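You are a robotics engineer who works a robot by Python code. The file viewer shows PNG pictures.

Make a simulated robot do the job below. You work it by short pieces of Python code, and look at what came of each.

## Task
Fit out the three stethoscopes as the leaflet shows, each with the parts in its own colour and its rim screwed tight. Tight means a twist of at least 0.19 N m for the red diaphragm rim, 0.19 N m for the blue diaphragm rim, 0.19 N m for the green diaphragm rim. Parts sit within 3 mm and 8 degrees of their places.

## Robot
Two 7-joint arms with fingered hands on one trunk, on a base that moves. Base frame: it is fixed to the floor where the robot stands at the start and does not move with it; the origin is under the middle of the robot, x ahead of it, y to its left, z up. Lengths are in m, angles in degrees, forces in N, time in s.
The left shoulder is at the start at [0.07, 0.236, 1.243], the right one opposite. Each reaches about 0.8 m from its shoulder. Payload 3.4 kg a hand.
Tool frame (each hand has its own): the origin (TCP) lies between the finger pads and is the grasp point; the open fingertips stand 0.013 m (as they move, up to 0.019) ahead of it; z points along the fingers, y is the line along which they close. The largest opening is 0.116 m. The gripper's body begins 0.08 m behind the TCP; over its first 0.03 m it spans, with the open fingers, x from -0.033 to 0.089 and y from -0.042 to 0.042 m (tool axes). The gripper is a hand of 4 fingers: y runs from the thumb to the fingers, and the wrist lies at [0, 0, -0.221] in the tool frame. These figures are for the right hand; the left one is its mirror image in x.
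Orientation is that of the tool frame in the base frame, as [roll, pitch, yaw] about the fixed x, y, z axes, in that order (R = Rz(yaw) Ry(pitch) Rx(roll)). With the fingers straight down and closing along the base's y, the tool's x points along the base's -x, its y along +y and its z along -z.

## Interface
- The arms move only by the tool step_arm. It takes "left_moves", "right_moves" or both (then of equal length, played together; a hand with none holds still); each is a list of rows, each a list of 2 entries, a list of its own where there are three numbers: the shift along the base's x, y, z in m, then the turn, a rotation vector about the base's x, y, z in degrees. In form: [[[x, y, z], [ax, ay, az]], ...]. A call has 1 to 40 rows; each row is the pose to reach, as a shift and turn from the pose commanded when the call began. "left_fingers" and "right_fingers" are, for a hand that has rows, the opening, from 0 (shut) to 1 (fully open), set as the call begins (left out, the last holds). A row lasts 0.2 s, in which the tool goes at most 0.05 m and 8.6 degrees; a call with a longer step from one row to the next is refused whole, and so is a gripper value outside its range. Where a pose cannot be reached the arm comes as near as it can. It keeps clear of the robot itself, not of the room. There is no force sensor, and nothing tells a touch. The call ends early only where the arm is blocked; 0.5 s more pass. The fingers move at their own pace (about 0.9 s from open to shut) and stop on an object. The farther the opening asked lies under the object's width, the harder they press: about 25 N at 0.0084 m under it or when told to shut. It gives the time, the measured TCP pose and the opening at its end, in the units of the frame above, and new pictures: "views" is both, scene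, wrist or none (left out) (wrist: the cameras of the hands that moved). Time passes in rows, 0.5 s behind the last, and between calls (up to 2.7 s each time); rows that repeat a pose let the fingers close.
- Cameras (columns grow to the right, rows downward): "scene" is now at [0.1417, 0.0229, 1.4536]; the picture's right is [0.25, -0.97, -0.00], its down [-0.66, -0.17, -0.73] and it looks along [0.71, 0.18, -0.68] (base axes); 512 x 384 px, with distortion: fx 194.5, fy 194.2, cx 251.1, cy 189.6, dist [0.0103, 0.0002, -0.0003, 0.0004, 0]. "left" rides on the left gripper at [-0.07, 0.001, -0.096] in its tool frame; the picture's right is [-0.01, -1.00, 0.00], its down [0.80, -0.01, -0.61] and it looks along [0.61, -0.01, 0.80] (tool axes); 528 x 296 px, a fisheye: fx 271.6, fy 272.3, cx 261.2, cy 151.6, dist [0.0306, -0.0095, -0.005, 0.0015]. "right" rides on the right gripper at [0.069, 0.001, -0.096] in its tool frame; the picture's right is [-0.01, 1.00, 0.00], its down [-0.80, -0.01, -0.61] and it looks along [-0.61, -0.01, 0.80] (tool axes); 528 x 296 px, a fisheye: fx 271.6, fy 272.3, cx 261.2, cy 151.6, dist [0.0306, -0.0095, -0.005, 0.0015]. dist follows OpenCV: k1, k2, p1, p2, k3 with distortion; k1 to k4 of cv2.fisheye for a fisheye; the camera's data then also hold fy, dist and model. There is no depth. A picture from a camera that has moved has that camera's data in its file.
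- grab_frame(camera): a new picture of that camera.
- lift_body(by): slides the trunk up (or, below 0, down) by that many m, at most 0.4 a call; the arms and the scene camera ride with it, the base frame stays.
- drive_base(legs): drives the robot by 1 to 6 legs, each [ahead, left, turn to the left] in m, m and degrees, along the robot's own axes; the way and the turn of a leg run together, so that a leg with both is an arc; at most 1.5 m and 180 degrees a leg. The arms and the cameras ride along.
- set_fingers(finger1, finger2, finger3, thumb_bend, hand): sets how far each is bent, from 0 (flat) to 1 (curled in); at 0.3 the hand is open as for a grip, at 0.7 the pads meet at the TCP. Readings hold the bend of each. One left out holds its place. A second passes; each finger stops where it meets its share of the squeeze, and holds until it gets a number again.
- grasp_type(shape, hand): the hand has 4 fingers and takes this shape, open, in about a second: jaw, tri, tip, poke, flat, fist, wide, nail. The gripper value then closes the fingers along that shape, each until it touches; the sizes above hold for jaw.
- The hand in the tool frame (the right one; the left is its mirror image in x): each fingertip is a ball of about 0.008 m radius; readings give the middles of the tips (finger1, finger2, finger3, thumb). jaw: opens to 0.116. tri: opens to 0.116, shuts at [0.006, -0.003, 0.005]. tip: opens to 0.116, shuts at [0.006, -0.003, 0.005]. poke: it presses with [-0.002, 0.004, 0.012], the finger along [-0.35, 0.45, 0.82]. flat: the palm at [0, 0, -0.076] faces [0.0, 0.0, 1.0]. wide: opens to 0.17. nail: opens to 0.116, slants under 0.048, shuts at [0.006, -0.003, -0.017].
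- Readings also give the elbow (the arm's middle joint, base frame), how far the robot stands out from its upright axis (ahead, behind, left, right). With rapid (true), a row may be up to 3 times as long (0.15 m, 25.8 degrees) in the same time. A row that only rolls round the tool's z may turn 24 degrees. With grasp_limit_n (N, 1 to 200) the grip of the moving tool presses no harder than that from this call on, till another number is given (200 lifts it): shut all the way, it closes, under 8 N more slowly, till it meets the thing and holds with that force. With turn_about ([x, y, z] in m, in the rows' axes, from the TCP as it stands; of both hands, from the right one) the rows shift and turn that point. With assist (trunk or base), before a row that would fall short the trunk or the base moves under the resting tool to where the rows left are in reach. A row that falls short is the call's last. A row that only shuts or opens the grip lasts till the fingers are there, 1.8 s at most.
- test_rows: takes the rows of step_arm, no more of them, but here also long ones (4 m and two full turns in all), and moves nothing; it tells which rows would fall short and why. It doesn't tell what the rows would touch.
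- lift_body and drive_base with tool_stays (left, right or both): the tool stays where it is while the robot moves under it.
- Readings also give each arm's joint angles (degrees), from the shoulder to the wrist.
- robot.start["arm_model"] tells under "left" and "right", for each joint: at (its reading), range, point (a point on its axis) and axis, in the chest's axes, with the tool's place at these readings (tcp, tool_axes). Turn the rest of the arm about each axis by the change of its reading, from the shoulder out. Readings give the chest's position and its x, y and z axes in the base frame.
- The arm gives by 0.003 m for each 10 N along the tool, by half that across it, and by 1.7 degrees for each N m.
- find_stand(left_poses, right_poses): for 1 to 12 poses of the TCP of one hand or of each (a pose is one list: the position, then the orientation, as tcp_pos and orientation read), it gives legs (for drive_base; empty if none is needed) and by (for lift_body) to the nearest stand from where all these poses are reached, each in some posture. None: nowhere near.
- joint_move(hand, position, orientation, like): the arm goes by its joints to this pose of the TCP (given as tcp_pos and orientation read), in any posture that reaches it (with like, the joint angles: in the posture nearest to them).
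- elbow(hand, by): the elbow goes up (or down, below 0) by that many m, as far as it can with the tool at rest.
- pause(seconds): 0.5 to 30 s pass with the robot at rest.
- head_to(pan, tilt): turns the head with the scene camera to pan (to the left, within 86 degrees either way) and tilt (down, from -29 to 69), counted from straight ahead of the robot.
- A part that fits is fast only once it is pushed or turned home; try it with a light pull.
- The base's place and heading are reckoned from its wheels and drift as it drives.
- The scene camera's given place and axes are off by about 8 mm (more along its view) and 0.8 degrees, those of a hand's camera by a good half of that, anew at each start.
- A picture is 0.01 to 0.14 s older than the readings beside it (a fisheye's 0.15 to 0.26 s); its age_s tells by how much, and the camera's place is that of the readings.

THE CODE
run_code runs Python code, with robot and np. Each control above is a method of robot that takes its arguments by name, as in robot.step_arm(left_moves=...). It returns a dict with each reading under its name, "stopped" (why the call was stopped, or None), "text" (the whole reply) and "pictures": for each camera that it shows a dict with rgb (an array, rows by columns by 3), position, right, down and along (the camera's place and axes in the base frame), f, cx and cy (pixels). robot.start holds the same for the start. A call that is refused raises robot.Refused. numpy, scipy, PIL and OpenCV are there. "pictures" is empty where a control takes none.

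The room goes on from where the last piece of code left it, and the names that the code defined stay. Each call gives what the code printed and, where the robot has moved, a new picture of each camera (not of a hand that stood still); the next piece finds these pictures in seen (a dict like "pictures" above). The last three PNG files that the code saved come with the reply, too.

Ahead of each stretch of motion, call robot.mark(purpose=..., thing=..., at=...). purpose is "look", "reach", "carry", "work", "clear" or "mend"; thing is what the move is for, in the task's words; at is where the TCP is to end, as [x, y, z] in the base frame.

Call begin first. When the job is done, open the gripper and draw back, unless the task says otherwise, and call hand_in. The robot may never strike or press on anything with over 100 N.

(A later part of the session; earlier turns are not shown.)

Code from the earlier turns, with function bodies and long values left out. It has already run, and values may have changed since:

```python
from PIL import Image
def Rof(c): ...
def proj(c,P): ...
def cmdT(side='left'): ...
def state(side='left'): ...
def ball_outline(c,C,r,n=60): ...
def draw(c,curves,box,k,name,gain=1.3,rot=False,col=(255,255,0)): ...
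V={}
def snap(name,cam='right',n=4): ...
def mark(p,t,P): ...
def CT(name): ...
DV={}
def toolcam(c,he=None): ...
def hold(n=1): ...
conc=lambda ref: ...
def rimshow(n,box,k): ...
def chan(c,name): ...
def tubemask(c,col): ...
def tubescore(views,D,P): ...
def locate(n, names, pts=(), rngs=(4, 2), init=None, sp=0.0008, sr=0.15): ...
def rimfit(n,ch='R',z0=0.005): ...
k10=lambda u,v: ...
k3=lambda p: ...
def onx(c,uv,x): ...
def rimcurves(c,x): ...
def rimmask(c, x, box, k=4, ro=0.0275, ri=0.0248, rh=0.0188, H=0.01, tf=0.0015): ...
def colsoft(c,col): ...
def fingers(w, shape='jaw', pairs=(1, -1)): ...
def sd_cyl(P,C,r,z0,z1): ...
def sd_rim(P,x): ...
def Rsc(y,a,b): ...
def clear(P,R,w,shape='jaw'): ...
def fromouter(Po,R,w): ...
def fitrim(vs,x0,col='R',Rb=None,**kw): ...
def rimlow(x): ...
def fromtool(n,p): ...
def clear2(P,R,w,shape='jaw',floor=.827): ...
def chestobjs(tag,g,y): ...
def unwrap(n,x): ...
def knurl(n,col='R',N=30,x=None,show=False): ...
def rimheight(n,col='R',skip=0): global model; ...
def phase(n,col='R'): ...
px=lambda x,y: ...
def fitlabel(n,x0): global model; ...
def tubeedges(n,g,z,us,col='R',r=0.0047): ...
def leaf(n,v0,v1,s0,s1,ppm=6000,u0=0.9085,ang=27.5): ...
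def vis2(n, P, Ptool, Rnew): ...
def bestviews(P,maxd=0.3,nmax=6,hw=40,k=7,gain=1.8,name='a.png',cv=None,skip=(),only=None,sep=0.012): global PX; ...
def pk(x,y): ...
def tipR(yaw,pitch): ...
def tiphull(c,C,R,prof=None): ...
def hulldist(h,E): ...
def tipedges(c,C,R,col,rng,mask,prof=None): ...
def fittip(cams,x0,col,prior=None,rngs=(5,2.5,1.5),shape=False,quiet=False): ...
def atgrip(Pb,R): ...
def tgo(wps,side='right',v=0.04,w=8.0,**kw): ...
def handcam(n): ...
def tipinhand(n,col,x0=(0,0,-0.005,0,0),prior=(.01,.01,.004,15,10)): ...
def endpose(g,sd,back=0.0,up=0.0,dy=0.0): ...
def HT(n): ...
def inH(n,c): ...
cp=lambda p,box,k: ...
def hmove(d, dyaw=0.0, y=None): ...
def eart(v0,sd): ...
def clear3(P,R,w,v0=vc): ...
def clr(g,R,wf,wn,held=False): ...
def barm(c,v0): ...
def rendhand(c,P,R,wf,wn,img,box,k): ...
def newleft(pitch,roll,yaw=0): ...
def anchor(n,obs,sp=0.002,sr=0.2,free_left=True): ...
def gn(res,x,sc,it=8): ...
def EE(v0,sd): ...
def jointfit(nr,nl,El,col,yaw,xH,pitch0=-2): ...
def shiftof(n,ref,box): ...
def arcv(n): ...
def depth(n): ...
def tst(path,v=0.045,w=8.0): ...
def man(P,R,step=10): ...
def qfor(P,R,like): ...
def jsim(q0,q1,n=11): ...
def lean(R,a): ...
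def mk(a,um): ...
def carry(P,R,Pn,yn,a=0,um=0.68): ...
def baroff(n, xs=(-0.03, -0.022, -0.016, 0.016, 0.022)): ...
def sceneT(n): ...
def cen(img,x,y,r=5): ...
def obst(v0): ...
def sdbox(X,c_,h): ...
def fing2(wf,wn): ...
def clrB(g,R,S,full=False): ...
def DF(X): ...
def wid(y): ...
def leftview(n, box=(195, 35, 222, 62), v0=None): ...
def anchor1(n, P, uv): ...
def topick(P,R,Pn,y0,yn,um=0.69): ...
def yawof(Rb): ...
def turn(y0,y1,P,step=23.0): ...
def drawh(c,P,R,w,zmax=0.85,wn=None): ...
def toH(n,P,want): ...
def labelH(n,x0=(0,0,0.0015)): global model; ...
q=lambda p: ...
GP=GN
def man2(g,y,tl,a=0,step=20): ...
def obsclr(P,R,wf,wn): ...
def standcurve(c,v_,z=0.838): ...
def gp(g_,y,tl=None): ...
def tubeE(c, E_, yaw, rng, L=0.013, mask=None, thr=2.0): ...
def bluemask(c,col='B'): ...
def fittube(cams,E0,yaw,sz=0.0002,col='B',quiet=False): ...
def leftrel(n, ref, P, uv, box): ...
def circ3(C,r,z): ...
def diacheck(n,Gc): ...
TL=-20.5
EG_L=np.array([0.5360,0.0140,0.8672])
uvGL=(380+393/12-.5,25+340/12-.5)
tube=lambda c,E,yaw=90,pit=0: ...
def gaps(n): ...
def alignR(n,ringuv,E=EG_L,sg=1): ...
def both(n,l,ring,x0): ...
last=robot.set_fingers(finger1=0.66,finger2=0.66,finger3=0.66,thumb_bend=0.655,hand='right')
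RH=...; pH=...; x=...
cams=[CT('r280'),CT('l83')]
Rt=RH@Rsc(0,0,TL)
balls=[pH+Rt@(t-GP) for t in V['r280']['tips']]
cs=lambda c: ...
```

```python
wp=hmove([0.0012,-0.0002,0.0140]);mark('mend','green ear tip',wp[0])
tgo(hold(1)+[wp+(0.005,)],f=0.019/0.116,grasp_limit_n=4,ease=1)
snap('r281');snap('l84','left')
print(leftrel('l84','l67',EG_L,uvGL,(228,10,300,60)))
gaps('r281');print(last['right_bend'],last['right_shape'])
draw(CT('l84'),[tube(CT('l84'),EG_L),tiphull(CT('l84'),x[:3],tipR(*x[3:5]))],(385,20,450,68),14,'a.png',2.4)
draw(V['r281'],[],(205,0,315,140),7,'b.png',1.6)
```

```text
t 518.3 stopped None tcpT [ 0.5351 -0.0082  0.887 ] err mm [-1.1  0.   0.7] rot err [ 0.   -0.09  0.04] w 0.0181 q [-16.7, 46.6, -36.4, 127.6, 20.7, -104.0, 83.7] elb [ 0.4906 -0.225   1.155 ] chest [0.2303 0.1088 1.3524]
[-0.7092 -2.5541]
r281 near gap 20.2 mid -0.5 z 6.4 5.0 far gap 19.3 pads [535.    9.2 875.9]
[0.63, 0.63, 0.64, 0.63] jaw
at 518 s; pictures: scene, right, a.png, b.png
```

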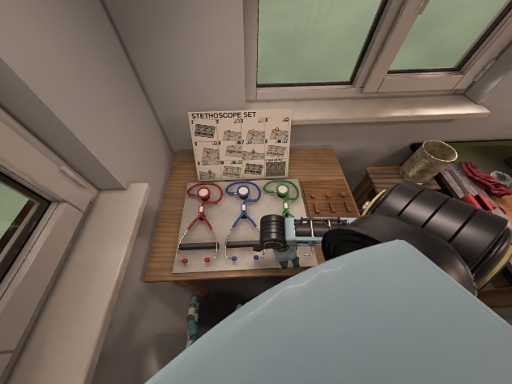

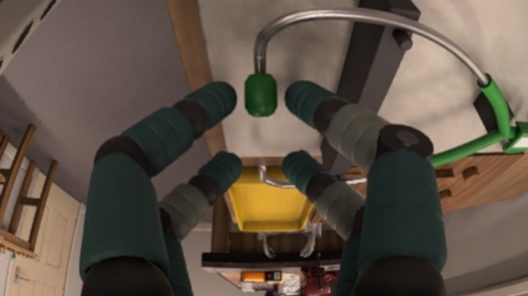

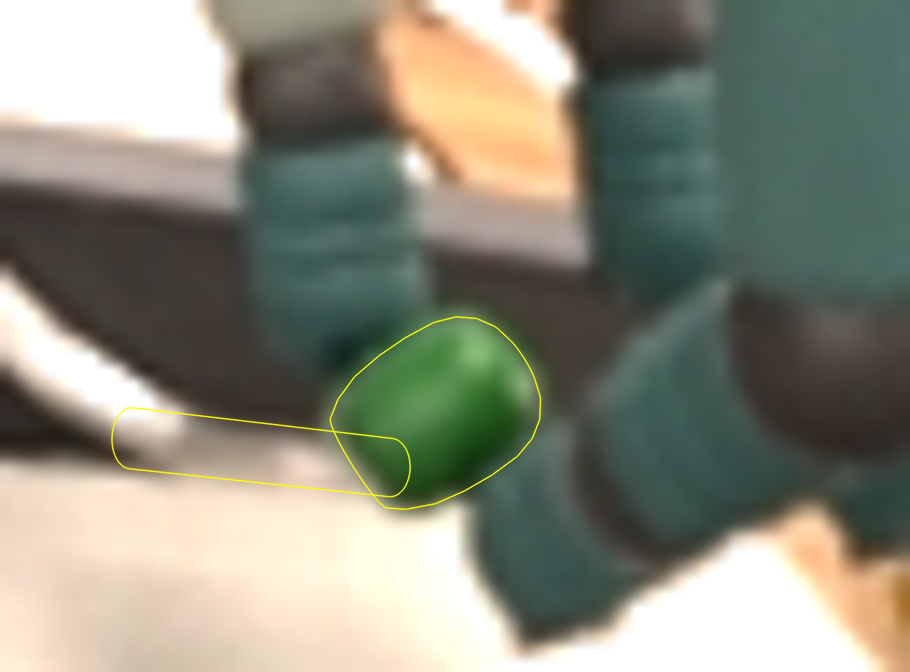

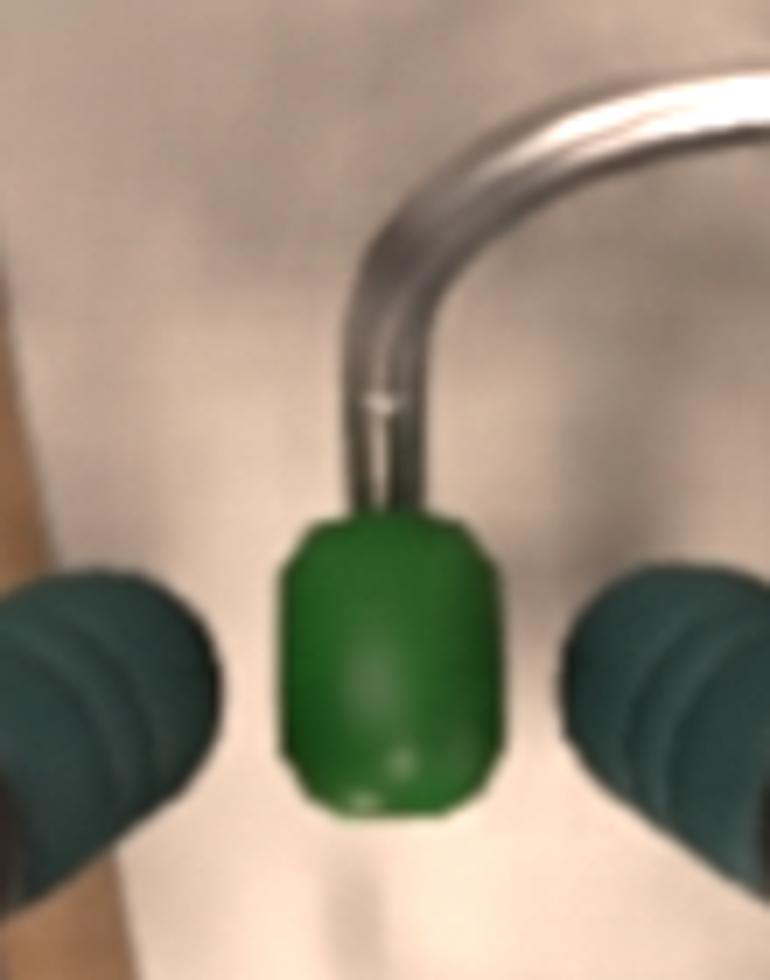

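```python
DV['r281']=np.r_[0.0010,0,0,0,0,0]
x=fittip([CT('r281'),CT('l84')],[0.536,0.0115,0.8735,90,46],'G',prior=[.0005,.01,.01,1,10])
RH,pH=HT('r281');print(np.round(RH.T@(x[:3]-pH)*1e3,1),np.round(pH*1e3,1))
xs=fittip([handcam('r281')],[0.0015,0,-0.002,0,45],'G',prior=[.01,.01,.01,2,3])
cams=[CT('r281'),CT('l84')]
Rt=RH@Rsc(0,0,TL);balls=[pH+Rt@(t-GP) for t in V['r281']['tips']]
for b in (balls[0],balls[3]): print(np.round(tipR(*x[3:5]).T@(b-x[:3])*1e3,1))
cs=lambda c:[ball_outline(c,balls[0],0.008),ball_outline(c,balls[3],0.008),tiphull(c,x[:3],tipR(*x[3:5])),proj(c,np.array([balls[0],balls[3]])),proj(c,x[:3]+np.outer([-.0087,0,.0087],tipR(*x[3:5])[:,0]))]
draw(cams[1],cs(cams[1]),(385,20,450,72),14,'a.png',2.4)
draw(cams[0],cs(cams[0]),(205,40,315,140),8,'b.png',2.0)
```

```text
tip [536.5   9.7 873.9] [89.83 40.12  1.    1.  ] [34, 23] med 0.54
[ 0.6 -0.5 -2. ] [536.    9.2 875.9]
tip [-4.4 -0.1 -6.1] [ 0.58 46.21  1.    1.  ] [44] med 0.43
[ -1.3 -16.6  -0.2]
[-1.8 19.6  1. ]
at 518 s; pictures: a.png, b.png
```

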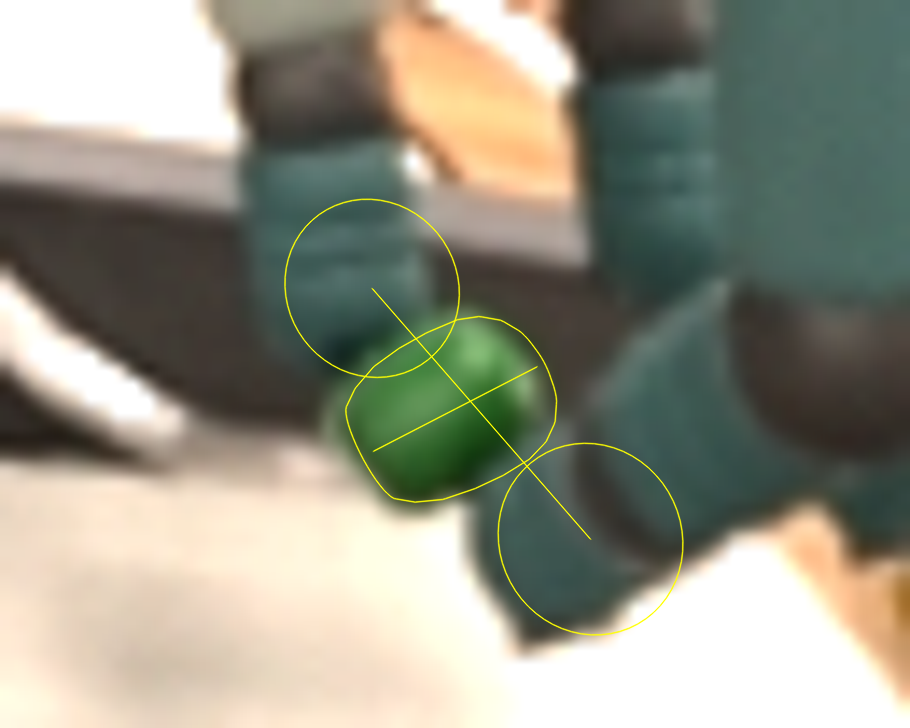

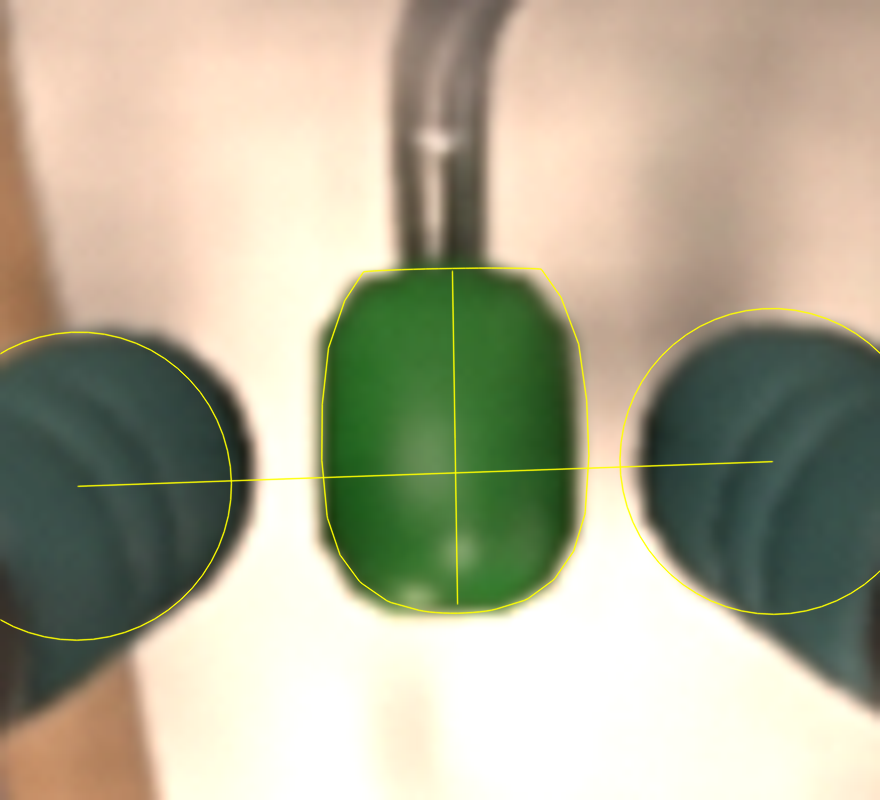

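```python
tgo(hold(4),f=0.009/0.116,grasp_limit_n=4)
snap('r282');snap('l85','left')
print(leftrel('l85','l67',EG_L,uvGL,(228,10,300,60)))
gaps('r282');print(last['right_bend'],last['right_shape'])
draw(CT('l85'),[tube(CT('l85'),EG_L)],(385,20,450,72),14,'a.png',2.4)
draw(V['r282'],[],(205,0,315,140),7,'b.png',1.6)
```

```text
t 520.5 stopped None tcpT [ 0.5354 -0.0075  0.886 ] err mm [-0.8  0.8 -0.3] rot err [ 0.   -0.09  0.04] w 0.0107 q [-16.7, 46.7, -36.4, 127.5, 20.7, -103.9, 83.7] elb [ 0.4906 -0.225   1.155 ] chest [0.2302 0.1087 1.3524]
[-0.7112 -2.5362]
r282 near gap 9.6 mid -0.8 z 5.0 4.6 far gap 1.0 pads [536.    7.6 875.5]
[0.67, 0.71, 0.71, 0.66] jaw
at 521 s; pictures: scene, right, a.png, b.png
```

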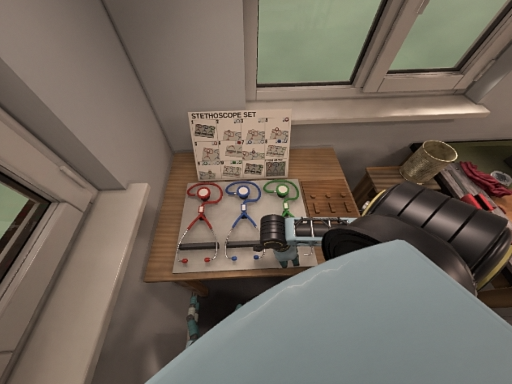

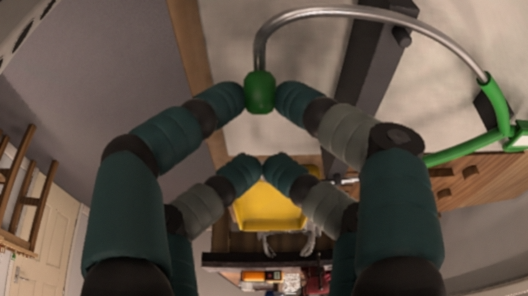

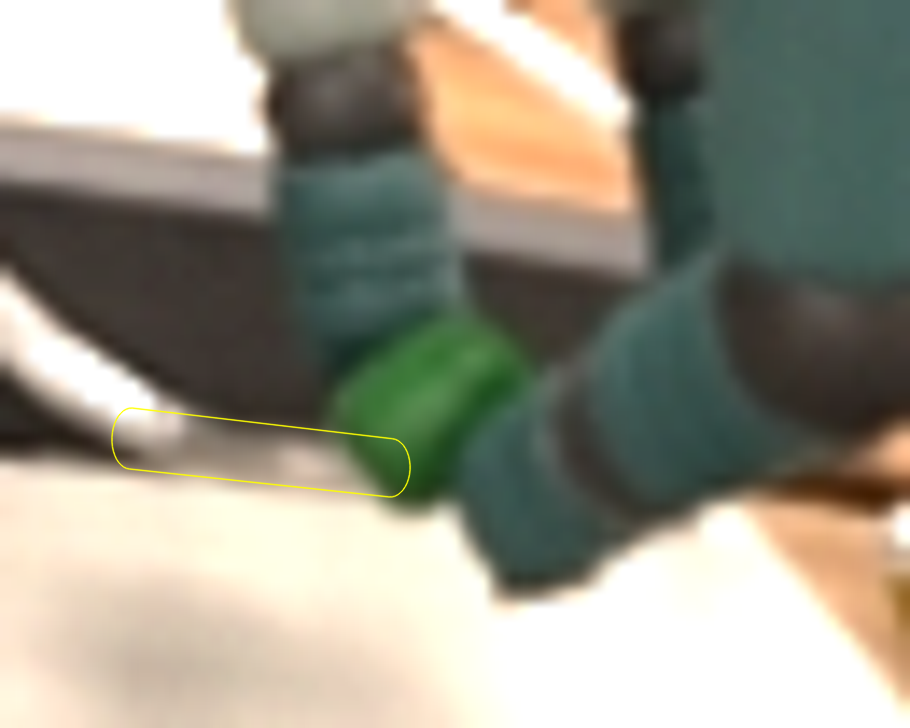

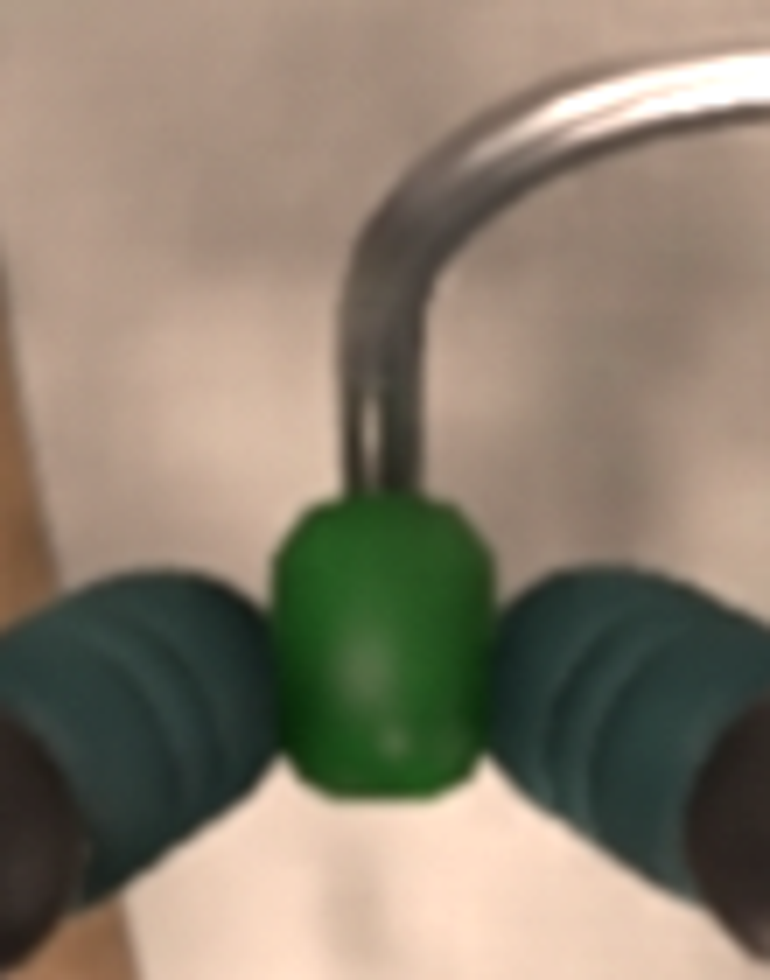

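```python
P,R=cmdT('right');g0=P+R@GP;print(g0)
TL=-17
wp=gp(g0+[0.0003,-0.0030,-0.0045],90);mark('mend','green ear tip',wp[0])
tgo([wp+(0.002,),wp])
snap('r283');snap('l86','left')
print(leftrel('l86','l67',EG_L,uvGL,(228,10,300,60)))
gaps('r283');print(last['right_bend'],last['right_shape'])
draw(CT('l86'),[tube(CT('l86'),EG_L)],(385,20,450,72),14,'a.png',2.4)
draw(V['r283'],[],(205,0,315,140),7,'b.png',1.6)
```

```text
[0.5367 0.0078 0.875 ]
t 521.8 stopped None tcpT [ 0.5363 -0.0106  0.8815] err mm [-0.2  1.3  0.7] rot err [-0.   0.  -0.2] w 0.0106 q [-20.2, 49.6, -34.1, 128.5, 21.8, -97.7, 83.6] elb [ 0.4911 -0.2374  1.1645] chest [0.2303 0.1085 1.3524]
[-0.9683 -2.5421]
r283 near gap 9.1 mid -1.0 z 4.8 4.6 far gap 1.0 pads [535.2   5.  869.8]
[0.67, 0.71, 0.71, 0.66] jaw
at 522 s; pictures: scene, right, a.png, b.png
```

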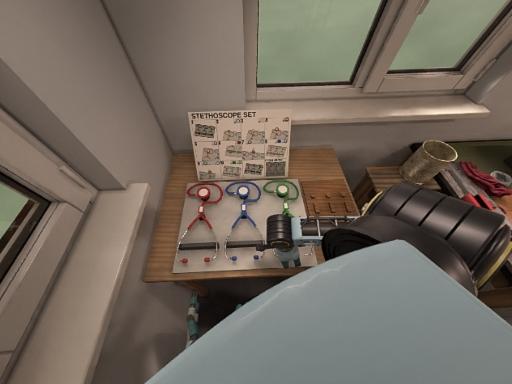

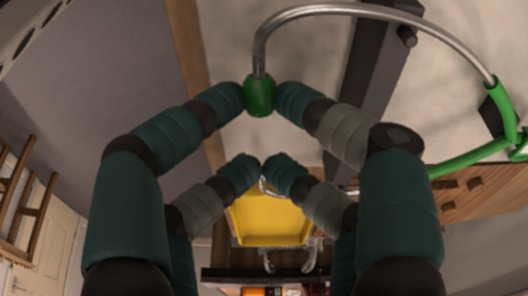

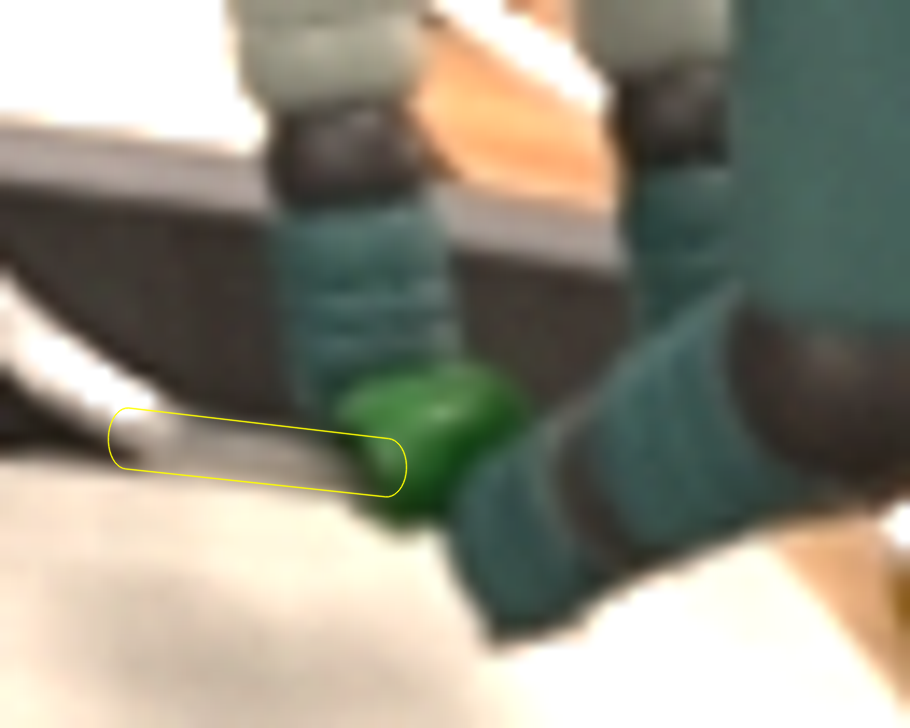

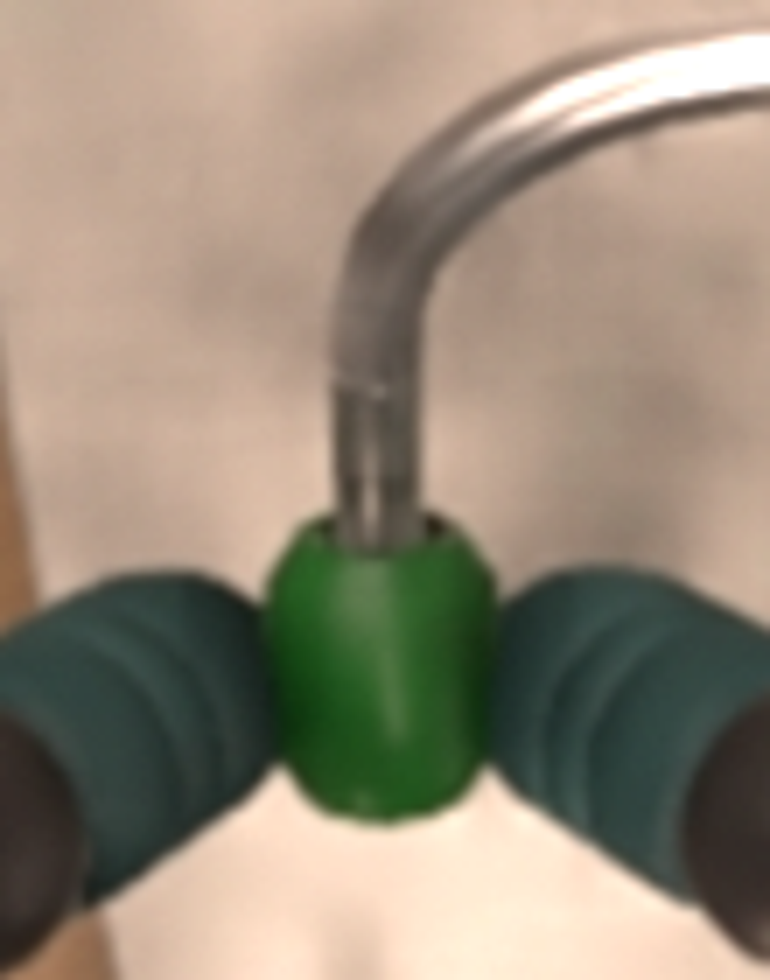

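```python
def both2(n,l,ring,x0,boxr=(205,40,315,140)):
    d=alignR(n,ring);DV[n]=np.r_[d[0],d[1]*0.3,0,0,0,0];print('align',np.round(d*1e3,1))
    cams=[CT(n),CT(l)]
    x=fittip(cams,x0,'G',prior=[.0005,.01,.01,3,10])
    RH,pH=HT(n);print('pads',np.round(pH*1e3,1),'tip in H',np.round(RH.T@(x[:3]-pH)*1e3,1),'mouth',np.round((x[:3]+tipR(*x[3:5])@[0.0087,0,0])*1e3,1))
    Rt=RH@Rsc(0,0,TL);balls=[pH+Rt@(t-GP) for t in V[n]['tips']]
    for b in (balls[0],balls[3]): print(' ball in tip',np.round(tipR(*x[3:5]).T@(b-x[:3])*1e3,1))
    cs=lambda c:[ball_outline(c,balls[0],0.008),ball_outline(c,balls[3],0.008),tiphull(c,x[:3],tipR(*x[3:5])),tube(c,EG_L)]
    draw(cams[1],cs(cams[1]),(385,20,450,72),14,'a.png',2.4)
    draw(cams[0],cs(cams[0]),boxr,8,'b.png',2.0)
    return x
x=both2('r283','l86',(205+378/7-.5,388/7-.5),[0.536,0.0085,0.8705,90,20])
```

```text
align [1.1 0.4 0. ]
tip [535.9   7.9 870.9] [90.82 -6.76  1.    1.  ] [25, 20] med 0.3
pads [536.3   5.1 869.8] tip in H [2.8 0.3 1.1] mouth [535.8  16.5 871.9]
 ball in tip [ -2.3 -11.3  -0.8]
 ball in tip [-2.8 13.8 -0.3]
at 522 s; pictures: a.png, b.png
```

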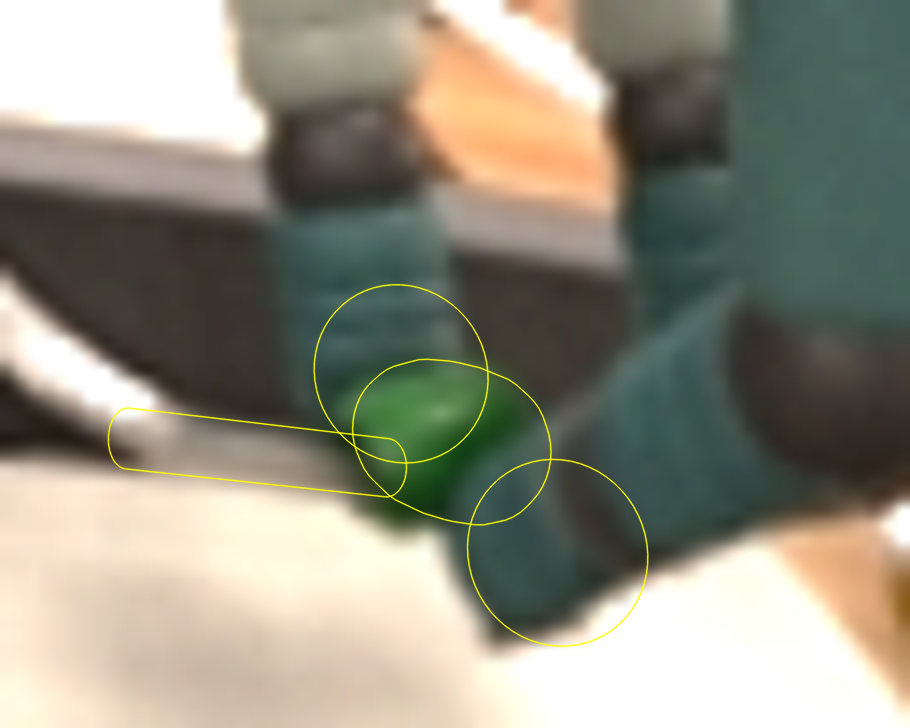

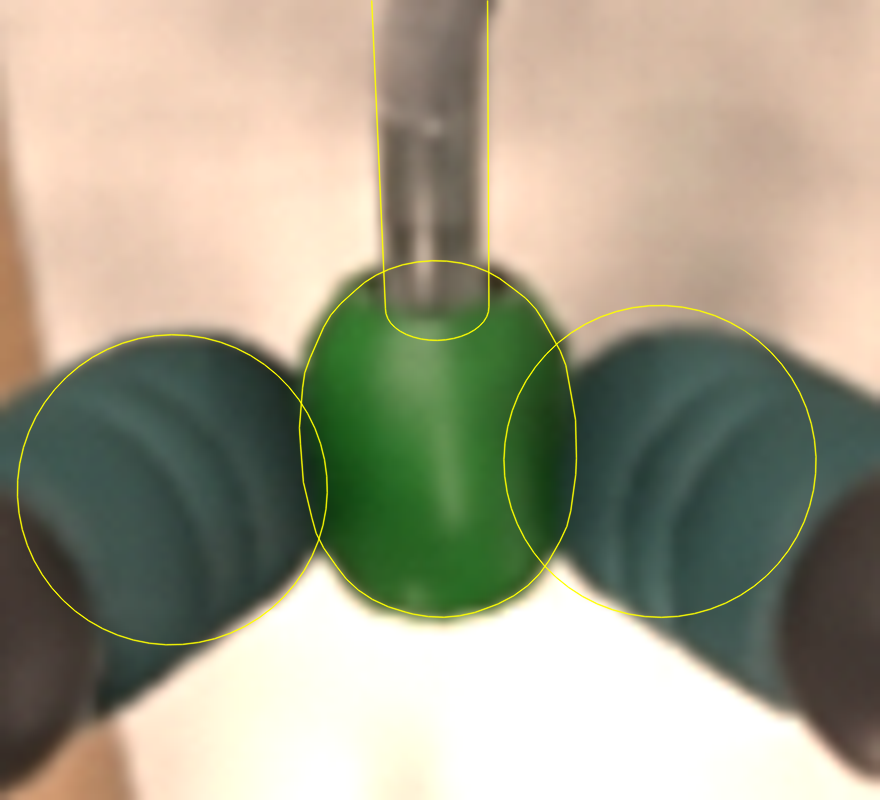

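```python
TLs=TL
for i in range(196,236):
    n='r%d'%i
    if n in V and V[n].get('tips') is not None:
        t=V[n]['tips']*1e3;c=CT(n);tc=toolcam(V[n]);Rt=Rof(c).T@Rof(tc);g=c['position']+Rt@(GP-tc['position'])
        if abs(g[0]-0.536)<0.01:
            print(n,'gap %.1f'%(t[0,1]-t[3,1]-16),'z',t[0,2].round(1),t[3,2].round(1),'pads',np.round(g*1e3,1),'ballz %.1f'%((g+Rt@((t[0]+t[3])/2e3-GP))[2]*1e3),'tilt %.1f'%np.degrees(np.arcsin(Rt[2,0])))
for i in list(range(264,271))+[283]:
        n='r%d'%i
        t=V[n]['tips']*1e3;c=CT(n);tc=toolcam(V[n]);Rt=Rof(c).T@Rof(tc);g=c['position']+Rt@(GP-tc['position'])
        print(n,'gap %.1f'%(t[0,1]-t[3,1]-16),'z',t[0,2].round(1),t[3,2].round(1),'pads',np.round(g*1e3,1),'ballz %.1f'%((g+Rt@((t[0]+t[3])/2e3-GP))[2]*1e3),'tilt %.1f'%np.degrees(np.arcsin(Rt[2,0])))
```

```text
r196 gap 24.0 z 5.3 4.6 pads [536.9 177.9 893.3] ballz 893.5 tilt -13.8
r204 gap 10.3 z 4.0 4.0 pads [535.7 129.6 881.5] ballz 882.6 tilt -14.0
r205 gap 10.3 z 4.0 4.0 pads [535.3 124.9 867.8] ballz 868.9 tilt -14.0
r206 gap 10.3 z 4.0 4.0 pads [535.  118.9 866.1] ballz 867.3 tilt -14.0
r207 gap 10.3 z 4.0 4.0 pads [536.2 117.7 867.2] ballz 868.3 tilt -14.0
r208 gap 8.8 z 4.2 4.1 pads [535.9 108.  865.6] ballz 866.5 tilt -14.4
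r209 gap 8.8 z 4.2 4.1 pads [535.2 104.  866.6] ballz 867.4 tilt -14.3
r210 gap 10.1 z 4.3 5.1 pads [535.3 105.9 867.3] ballz 867.6 tilt -13.9
r211 gap 25.0 z 5.9 4.9 pads [536.  110.3 893.8] ballz 893.5 tilt -14.0
r264 gap 9.5 z 4.0 4.3 pads [534.7  -6.7 882.3] ballz 883.2 tilt -13.8
r265 gap 9.3 z 6.0 4.0 pads [537.6  -2.9 866.1] ballz 866.2 tilt -13.7
r266 gap 9.8 z 4.7 5.0 pads [536.4   1.1 864.2] ballz 864.5 tilt -13.7
r267 gap 9.8 z 4.7 5.0 pads [535.7   3.2 865.1] ballz 865.4 tilt -13.8
r268 gap 9.8 z 4.7 5.0 pads [535.5   5.6 864.7] ballz 865.0 tilt -13.8
r269 gap 8.1 z 5.1 3.7 pads [534.9   5.7 866. ] ballz 866.7 tilt -20.5
r270 gap 8.1 z 5.1 3.7 pads [535.8   7.  865.3] ballz 866.0 tilt -20.5
r283 gap 9.1 z 4.8 4.6 pads [536.3   5.1 869.8] ballz 870.0 tilt -16.8
at 522 s; pictures: none, as the robot has not moved
```

```python
P,R=cmdT('right');g0=P+R@GP;print(g0)
TL=-14
wp=gp(g0+[-0.0003,-0.0003,-0.0031],90);mark('mend','green ear tip',wp[0])
tgo([wp+(0.002,),wp])
snap('r284');snap('l87','left')
print(leftrel('l87','l67',EG_L,uvGL,(228,10,300,60)))
def padz(n):
    t=V[n]['tips']*1e3;c=CT(n);tc=toolcam(V[n]);Rt=Rof(c).T@Rof(tc);g=c['position']+Rt@(GP-tc['position'])
    print(n,'gap %.1f'%(t[0,1]-t[3,1]-16),'z',t[0,2].round(1),t[3,2].round(1),'pads',np.round(g*1e3,1),'ballz %.1f'%((g+Rt@((t[0]+t[3])/2e3-GP))[2]*1e3),'tilt %.1f'%np.degrees(np.arcsin(Rt[2,0])))
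padz('r284')
draw(CT('l87'),[tube(CT('l87'),EG_L)],(385,20,450,72),14,'a.png',2.4)
ims=[draw(V[k],[],(225,35,295,130),7,None,1.7) for k in ('r284','r268','r207')]
o=Image.new('RGB',(sum(i.width for i in ims),ims[0].height))
for j,i in enumerate(ims): o.paste(i,(j*i.width,0))
o.save('b.png')
```

```text
[0.537  0.0048 0.8705]
t 522.7 stopped None tcpT [ 0.5366 -0.0119  0.8783] err mm [0.4 0.8 1.4] rot err [-0.2  -0.29 -0.13] w 0.0106 q [-22.6, 51.6, -32.6, 129.3, 22.4, -93.3, 83.7] elb [ 0.4926 -0.2472  1.1765] chest [0.2301 0.1083 1.3524]
[-0.9085 -2.5596]
r284 gap 9.1 z 4.8 4.6 pads [535.6   5.2 868.8] ballz 869.1 tilt -14.3
at 523 s; pictures: scene, right, a.png, b.png
```

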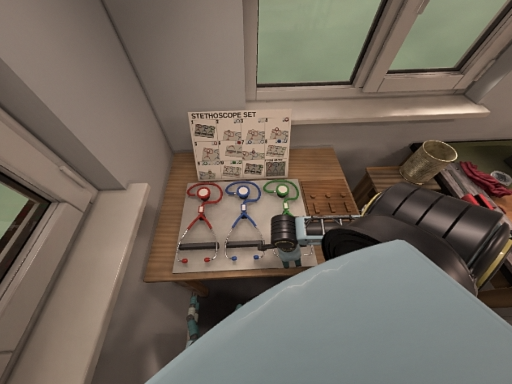

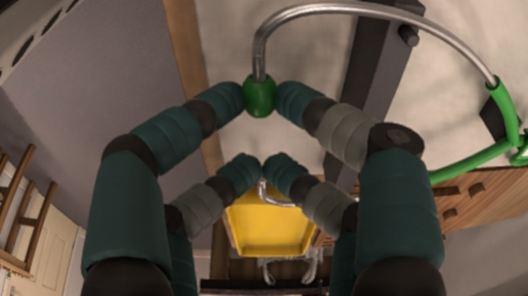

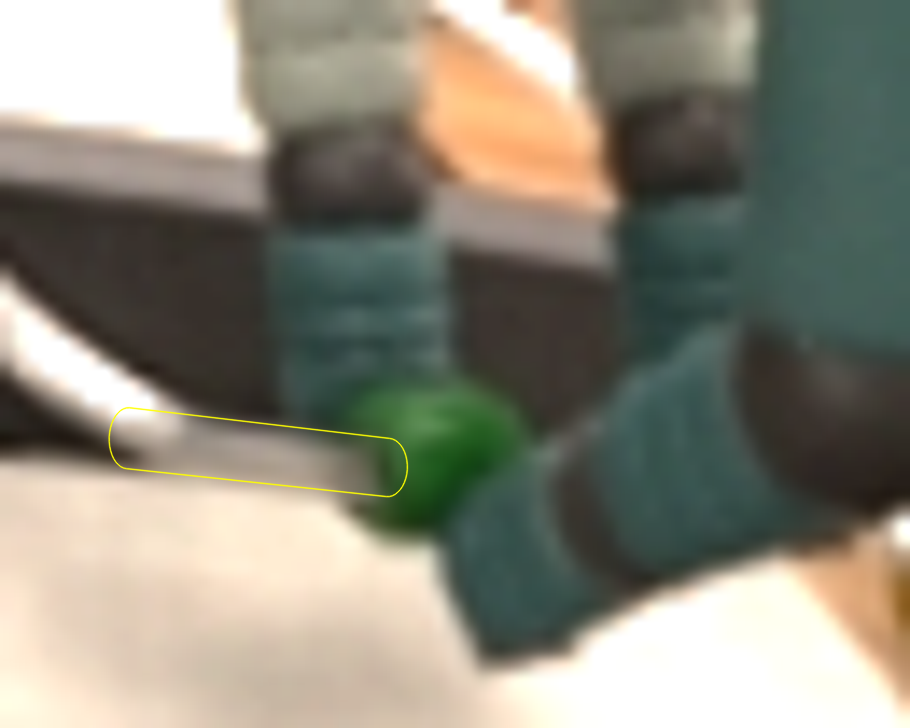

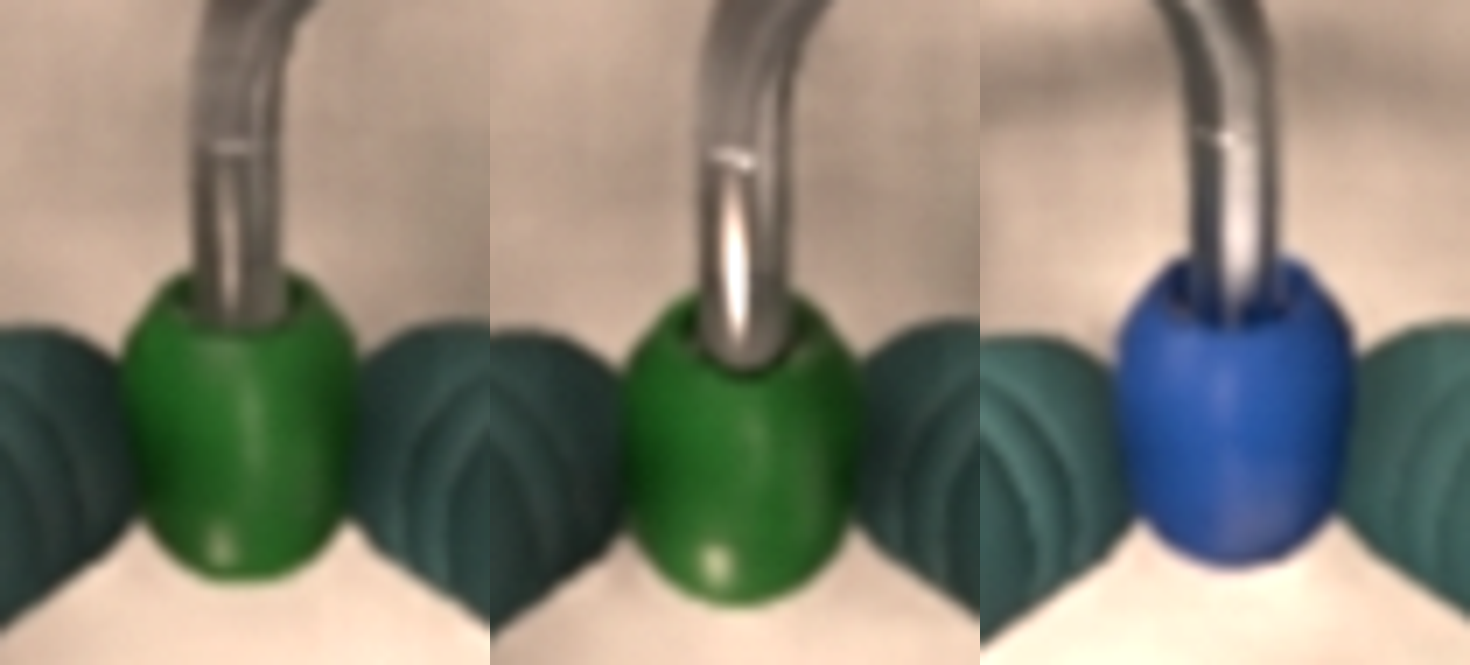

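```python
wp=hmove([0.011,0,0.0004]);mark('work','green ear tip',wp[0])
tgo(hold(1)+[wp+(0.0022,)],f=0.003/0.116,grasp_limit_n=18)
snap('r285');snap('l88','left')
print(leftrel('l88','l67',EG_L,uvGL,(228,10,300,60)))
padz('r285')
draw(CT('l88'),[tube(CT('l88'),EG_L)],(385,20,450,72),14,'a.png',2.4)
def trio(names,box=(225,35,295,130),k=7,out='b.png',gain=1.7):
    ims=[draw(V[k_],[],box,k,None,gain) for k_ in names]
    o=Image.new('RGB',(sum(i.width for i in ims),ims[0].height))
    for j,i in enumerate(ims): o.paste(i,(j*i.width,0))
    o.save(out)
trio(('r285','r208','r209'))
```

```text
t 524.8 stopped None tcpT [ 0.5367 -0.006   0.8749] err mm [ 0.5 -4.2 -2.4] rot err [-0.3  -0.19 -0.05] w 0.0101 q [-20.8, 49.5, -33.9, 128.2, 21.5, -94.7, 83.4] elb [ 0.4895 -0.2391  1.1673] chest [0.2308 0.1055 1.3537]
[-2.2206 -2.3864]
r285 gap 6.7 z 3.8 4.5 pads [536.1  12.  865.4] ballz 866.4 tilt -14.2
at 525 s; pictures: scene, right, a.png, b.png
```

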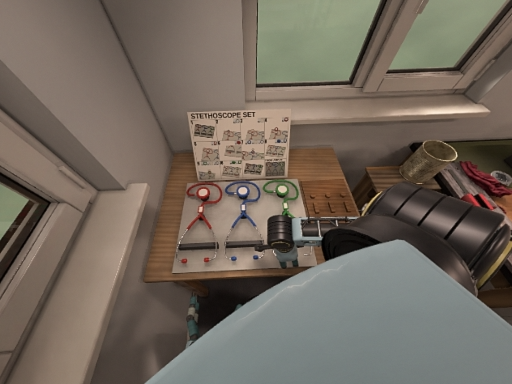

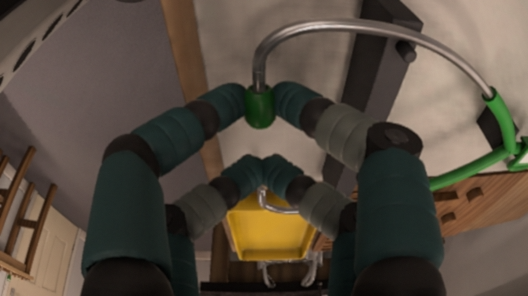

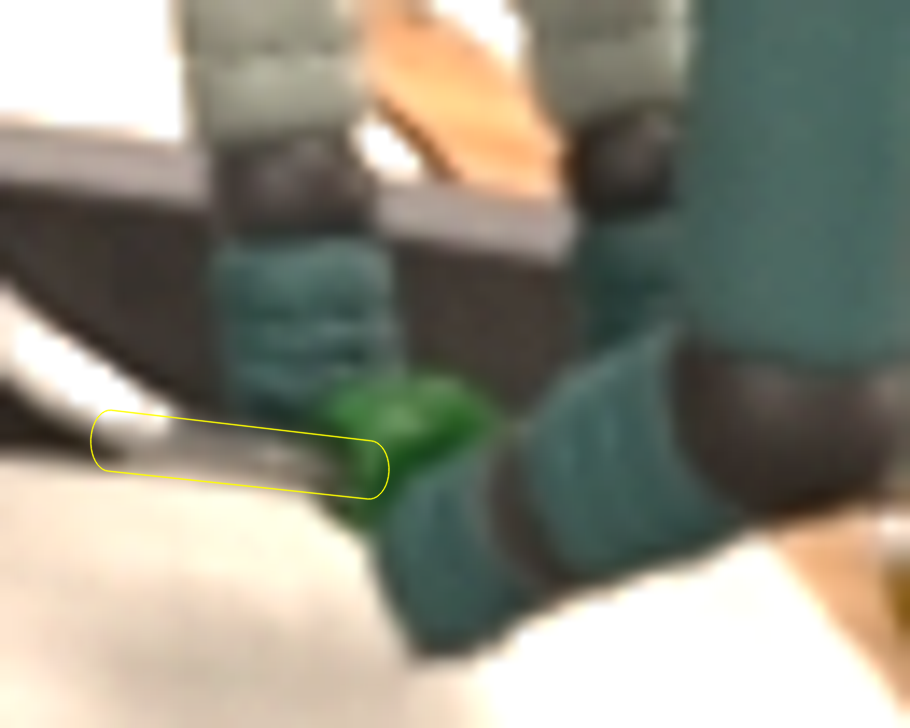

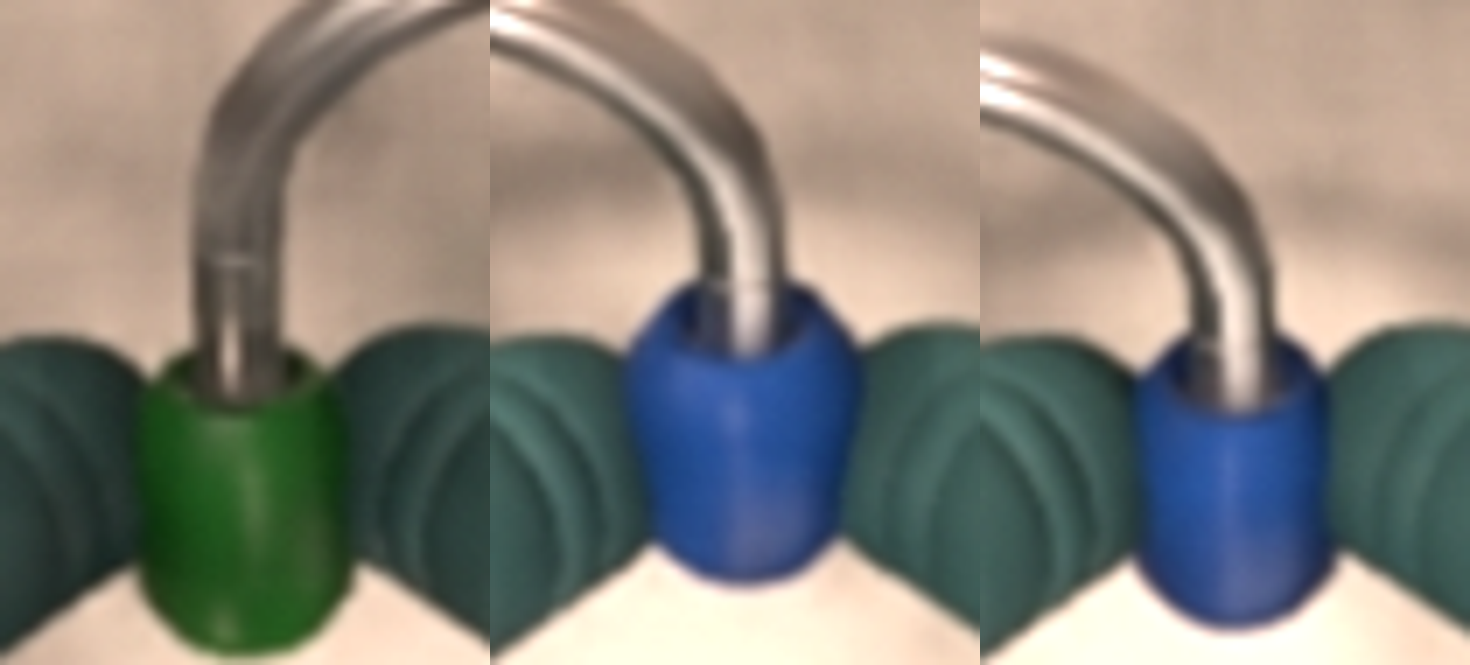

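```python
P,R=cmdT('right');g0=P+R@GP;print(g0)
w1=gp(g0+[0,-0.004,0],90);wp=gp([0.5364,0.0066,0.8695],90);mark('mend','green ear tip',wp[0])
tgo([w1,w1,wp+(0.003,),wp],f=0.019/0.116,grasp_limit_n=6)
snap('r286');snap('l89','left')
print(leftrel('l89','l67',EG_L,uvGL,(228,10,300,60)))
padz('r286')
draw(CT('l89'),[tube(CT('l89'),EG_L)],(385,20,450,72),14,'a.png',2.4)
trio(('r286','r285','r210'))
```

```text
[0.5367 0.0155 0.8678]
t 526.3 stopped None tcpT [ 0.5339 -0.0106  0.8785] err mm [-2.  -0.  -0.4] rot err [ 0.2  -0.19 -0.05] w 0.0189 q [-22.0, 52.1, -33.5, 129.4, 22.7, -92.8, 84.5] elb [ 0.4936 -0.2458  1.1784] chest [0.2308 0.1086 1.3531]
[-0.7188 -2.5148]
r286 gap 18.7 z 4.6 4.0 pads [535.2   6.5 869.6] ballz 870.5 tilt -13.9
at 526 s; pictures: scene, right, a.png, b.png
```

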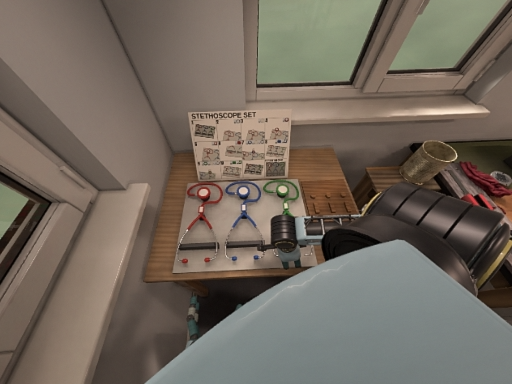

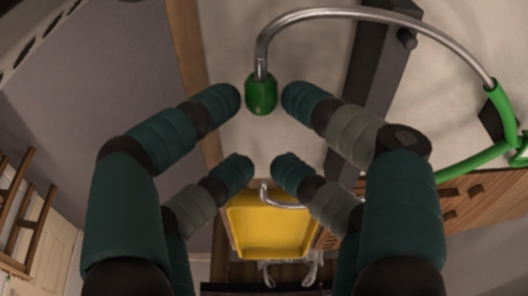

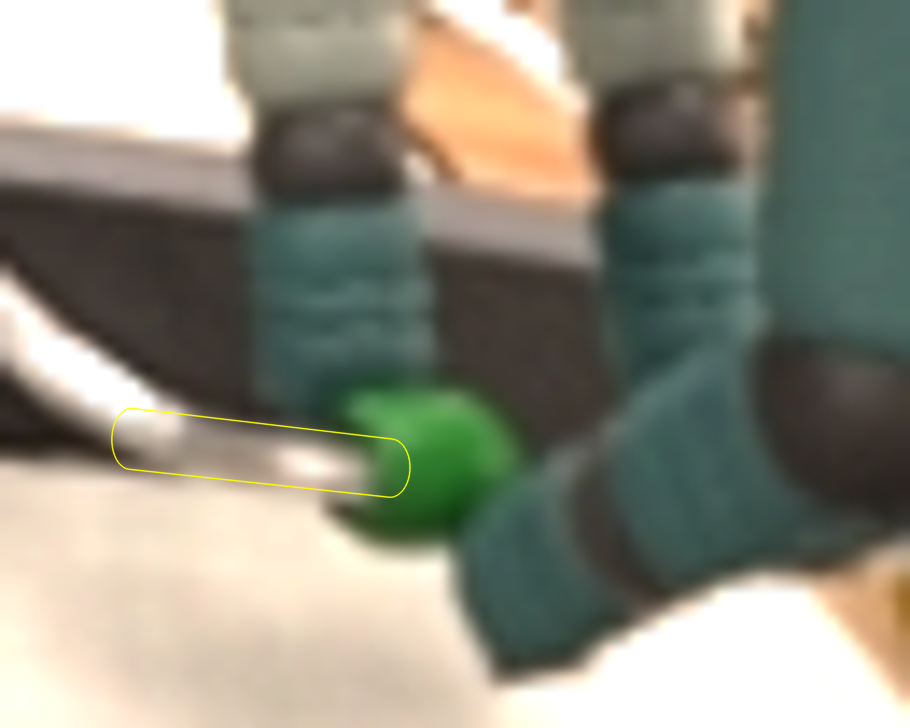

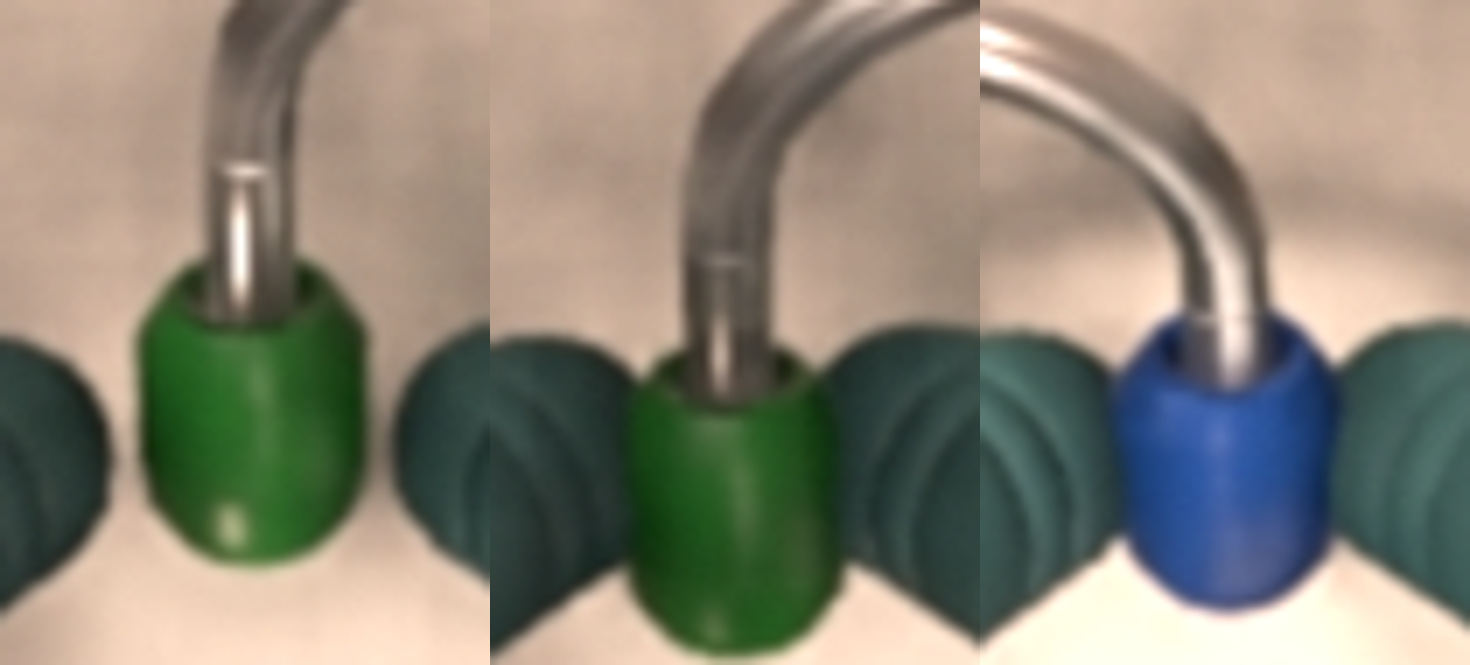

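```python
d=alignR('r286',(225+243/7-.5,35+171/7-.5));print(d)
DV['r286']=np.r_[d[0],d[1]*0.3,0,0,0,0]
cams=[CT('r286'),CT('l89')]
x=fittip(cams,[0.536,0.0095,0.8678,90,3],'G',prior=[.0005,.01,.01,2,3])
RH,pH=HT('r286');print('pads',np.round(pH*1e3,1),'tip in H',np.round(RH.T@(x[:3]-pH)*1e3,1))
for z in (-0.001,-0.002,-0.003): fittip([handcam('r286')],[0.003,0,z,0,3],'G',prior=[.01,.01,.0001,3,2])
fittip([handcam('r286')],[0.003,0,-0.002,0,3],'G',prior=[.01,.01,.01,3,2])
Rt=RH@Rsc(0,0,TL);balls=[pH+Rt@(t-GP) for t in V['r286']['tips']]
cs=lambda c:[ball_outline(c,balls[0],0.008),ball_outline(c,balls[3],0.008),tiphull(c,x[:3],tipR(*x[3:5])),tube(c,EG_L)]
draw(cams[1],cs(cams[1]),(385,20,450,72),14,'a.png',2.4)
draw(cams[0],cs(cams[0]),(205,40,315,140),8,'b.png',2.0)
```

```text
[0.0009 0.0011 0.    ]
tip [536.2   6.7 866.1] [90.27  2.12  1.    1.  ] [38, 13] med 0.52
pads [536.1   6.9 869.6] tip in H [-0.2 -0.2 -3.5]
tip [ 1.8  0.1 -1. ] [-1.72  2.22  1.    1.  ] [32] med 0.3
tip [ 1.  0. -2.] [-1.29  2.56  1.    1.  ] [33] med 0.32
tip [ 0.2 -0.1 -3. ] [-0.01  2.6   1.    1.  ] [38] med 0.47
tip [-1.8 -0.3 -5.5] [0.89 3.57 1.   1.  ] [41] med 0.4
at 526 s; pictures: a.png, b.png
```

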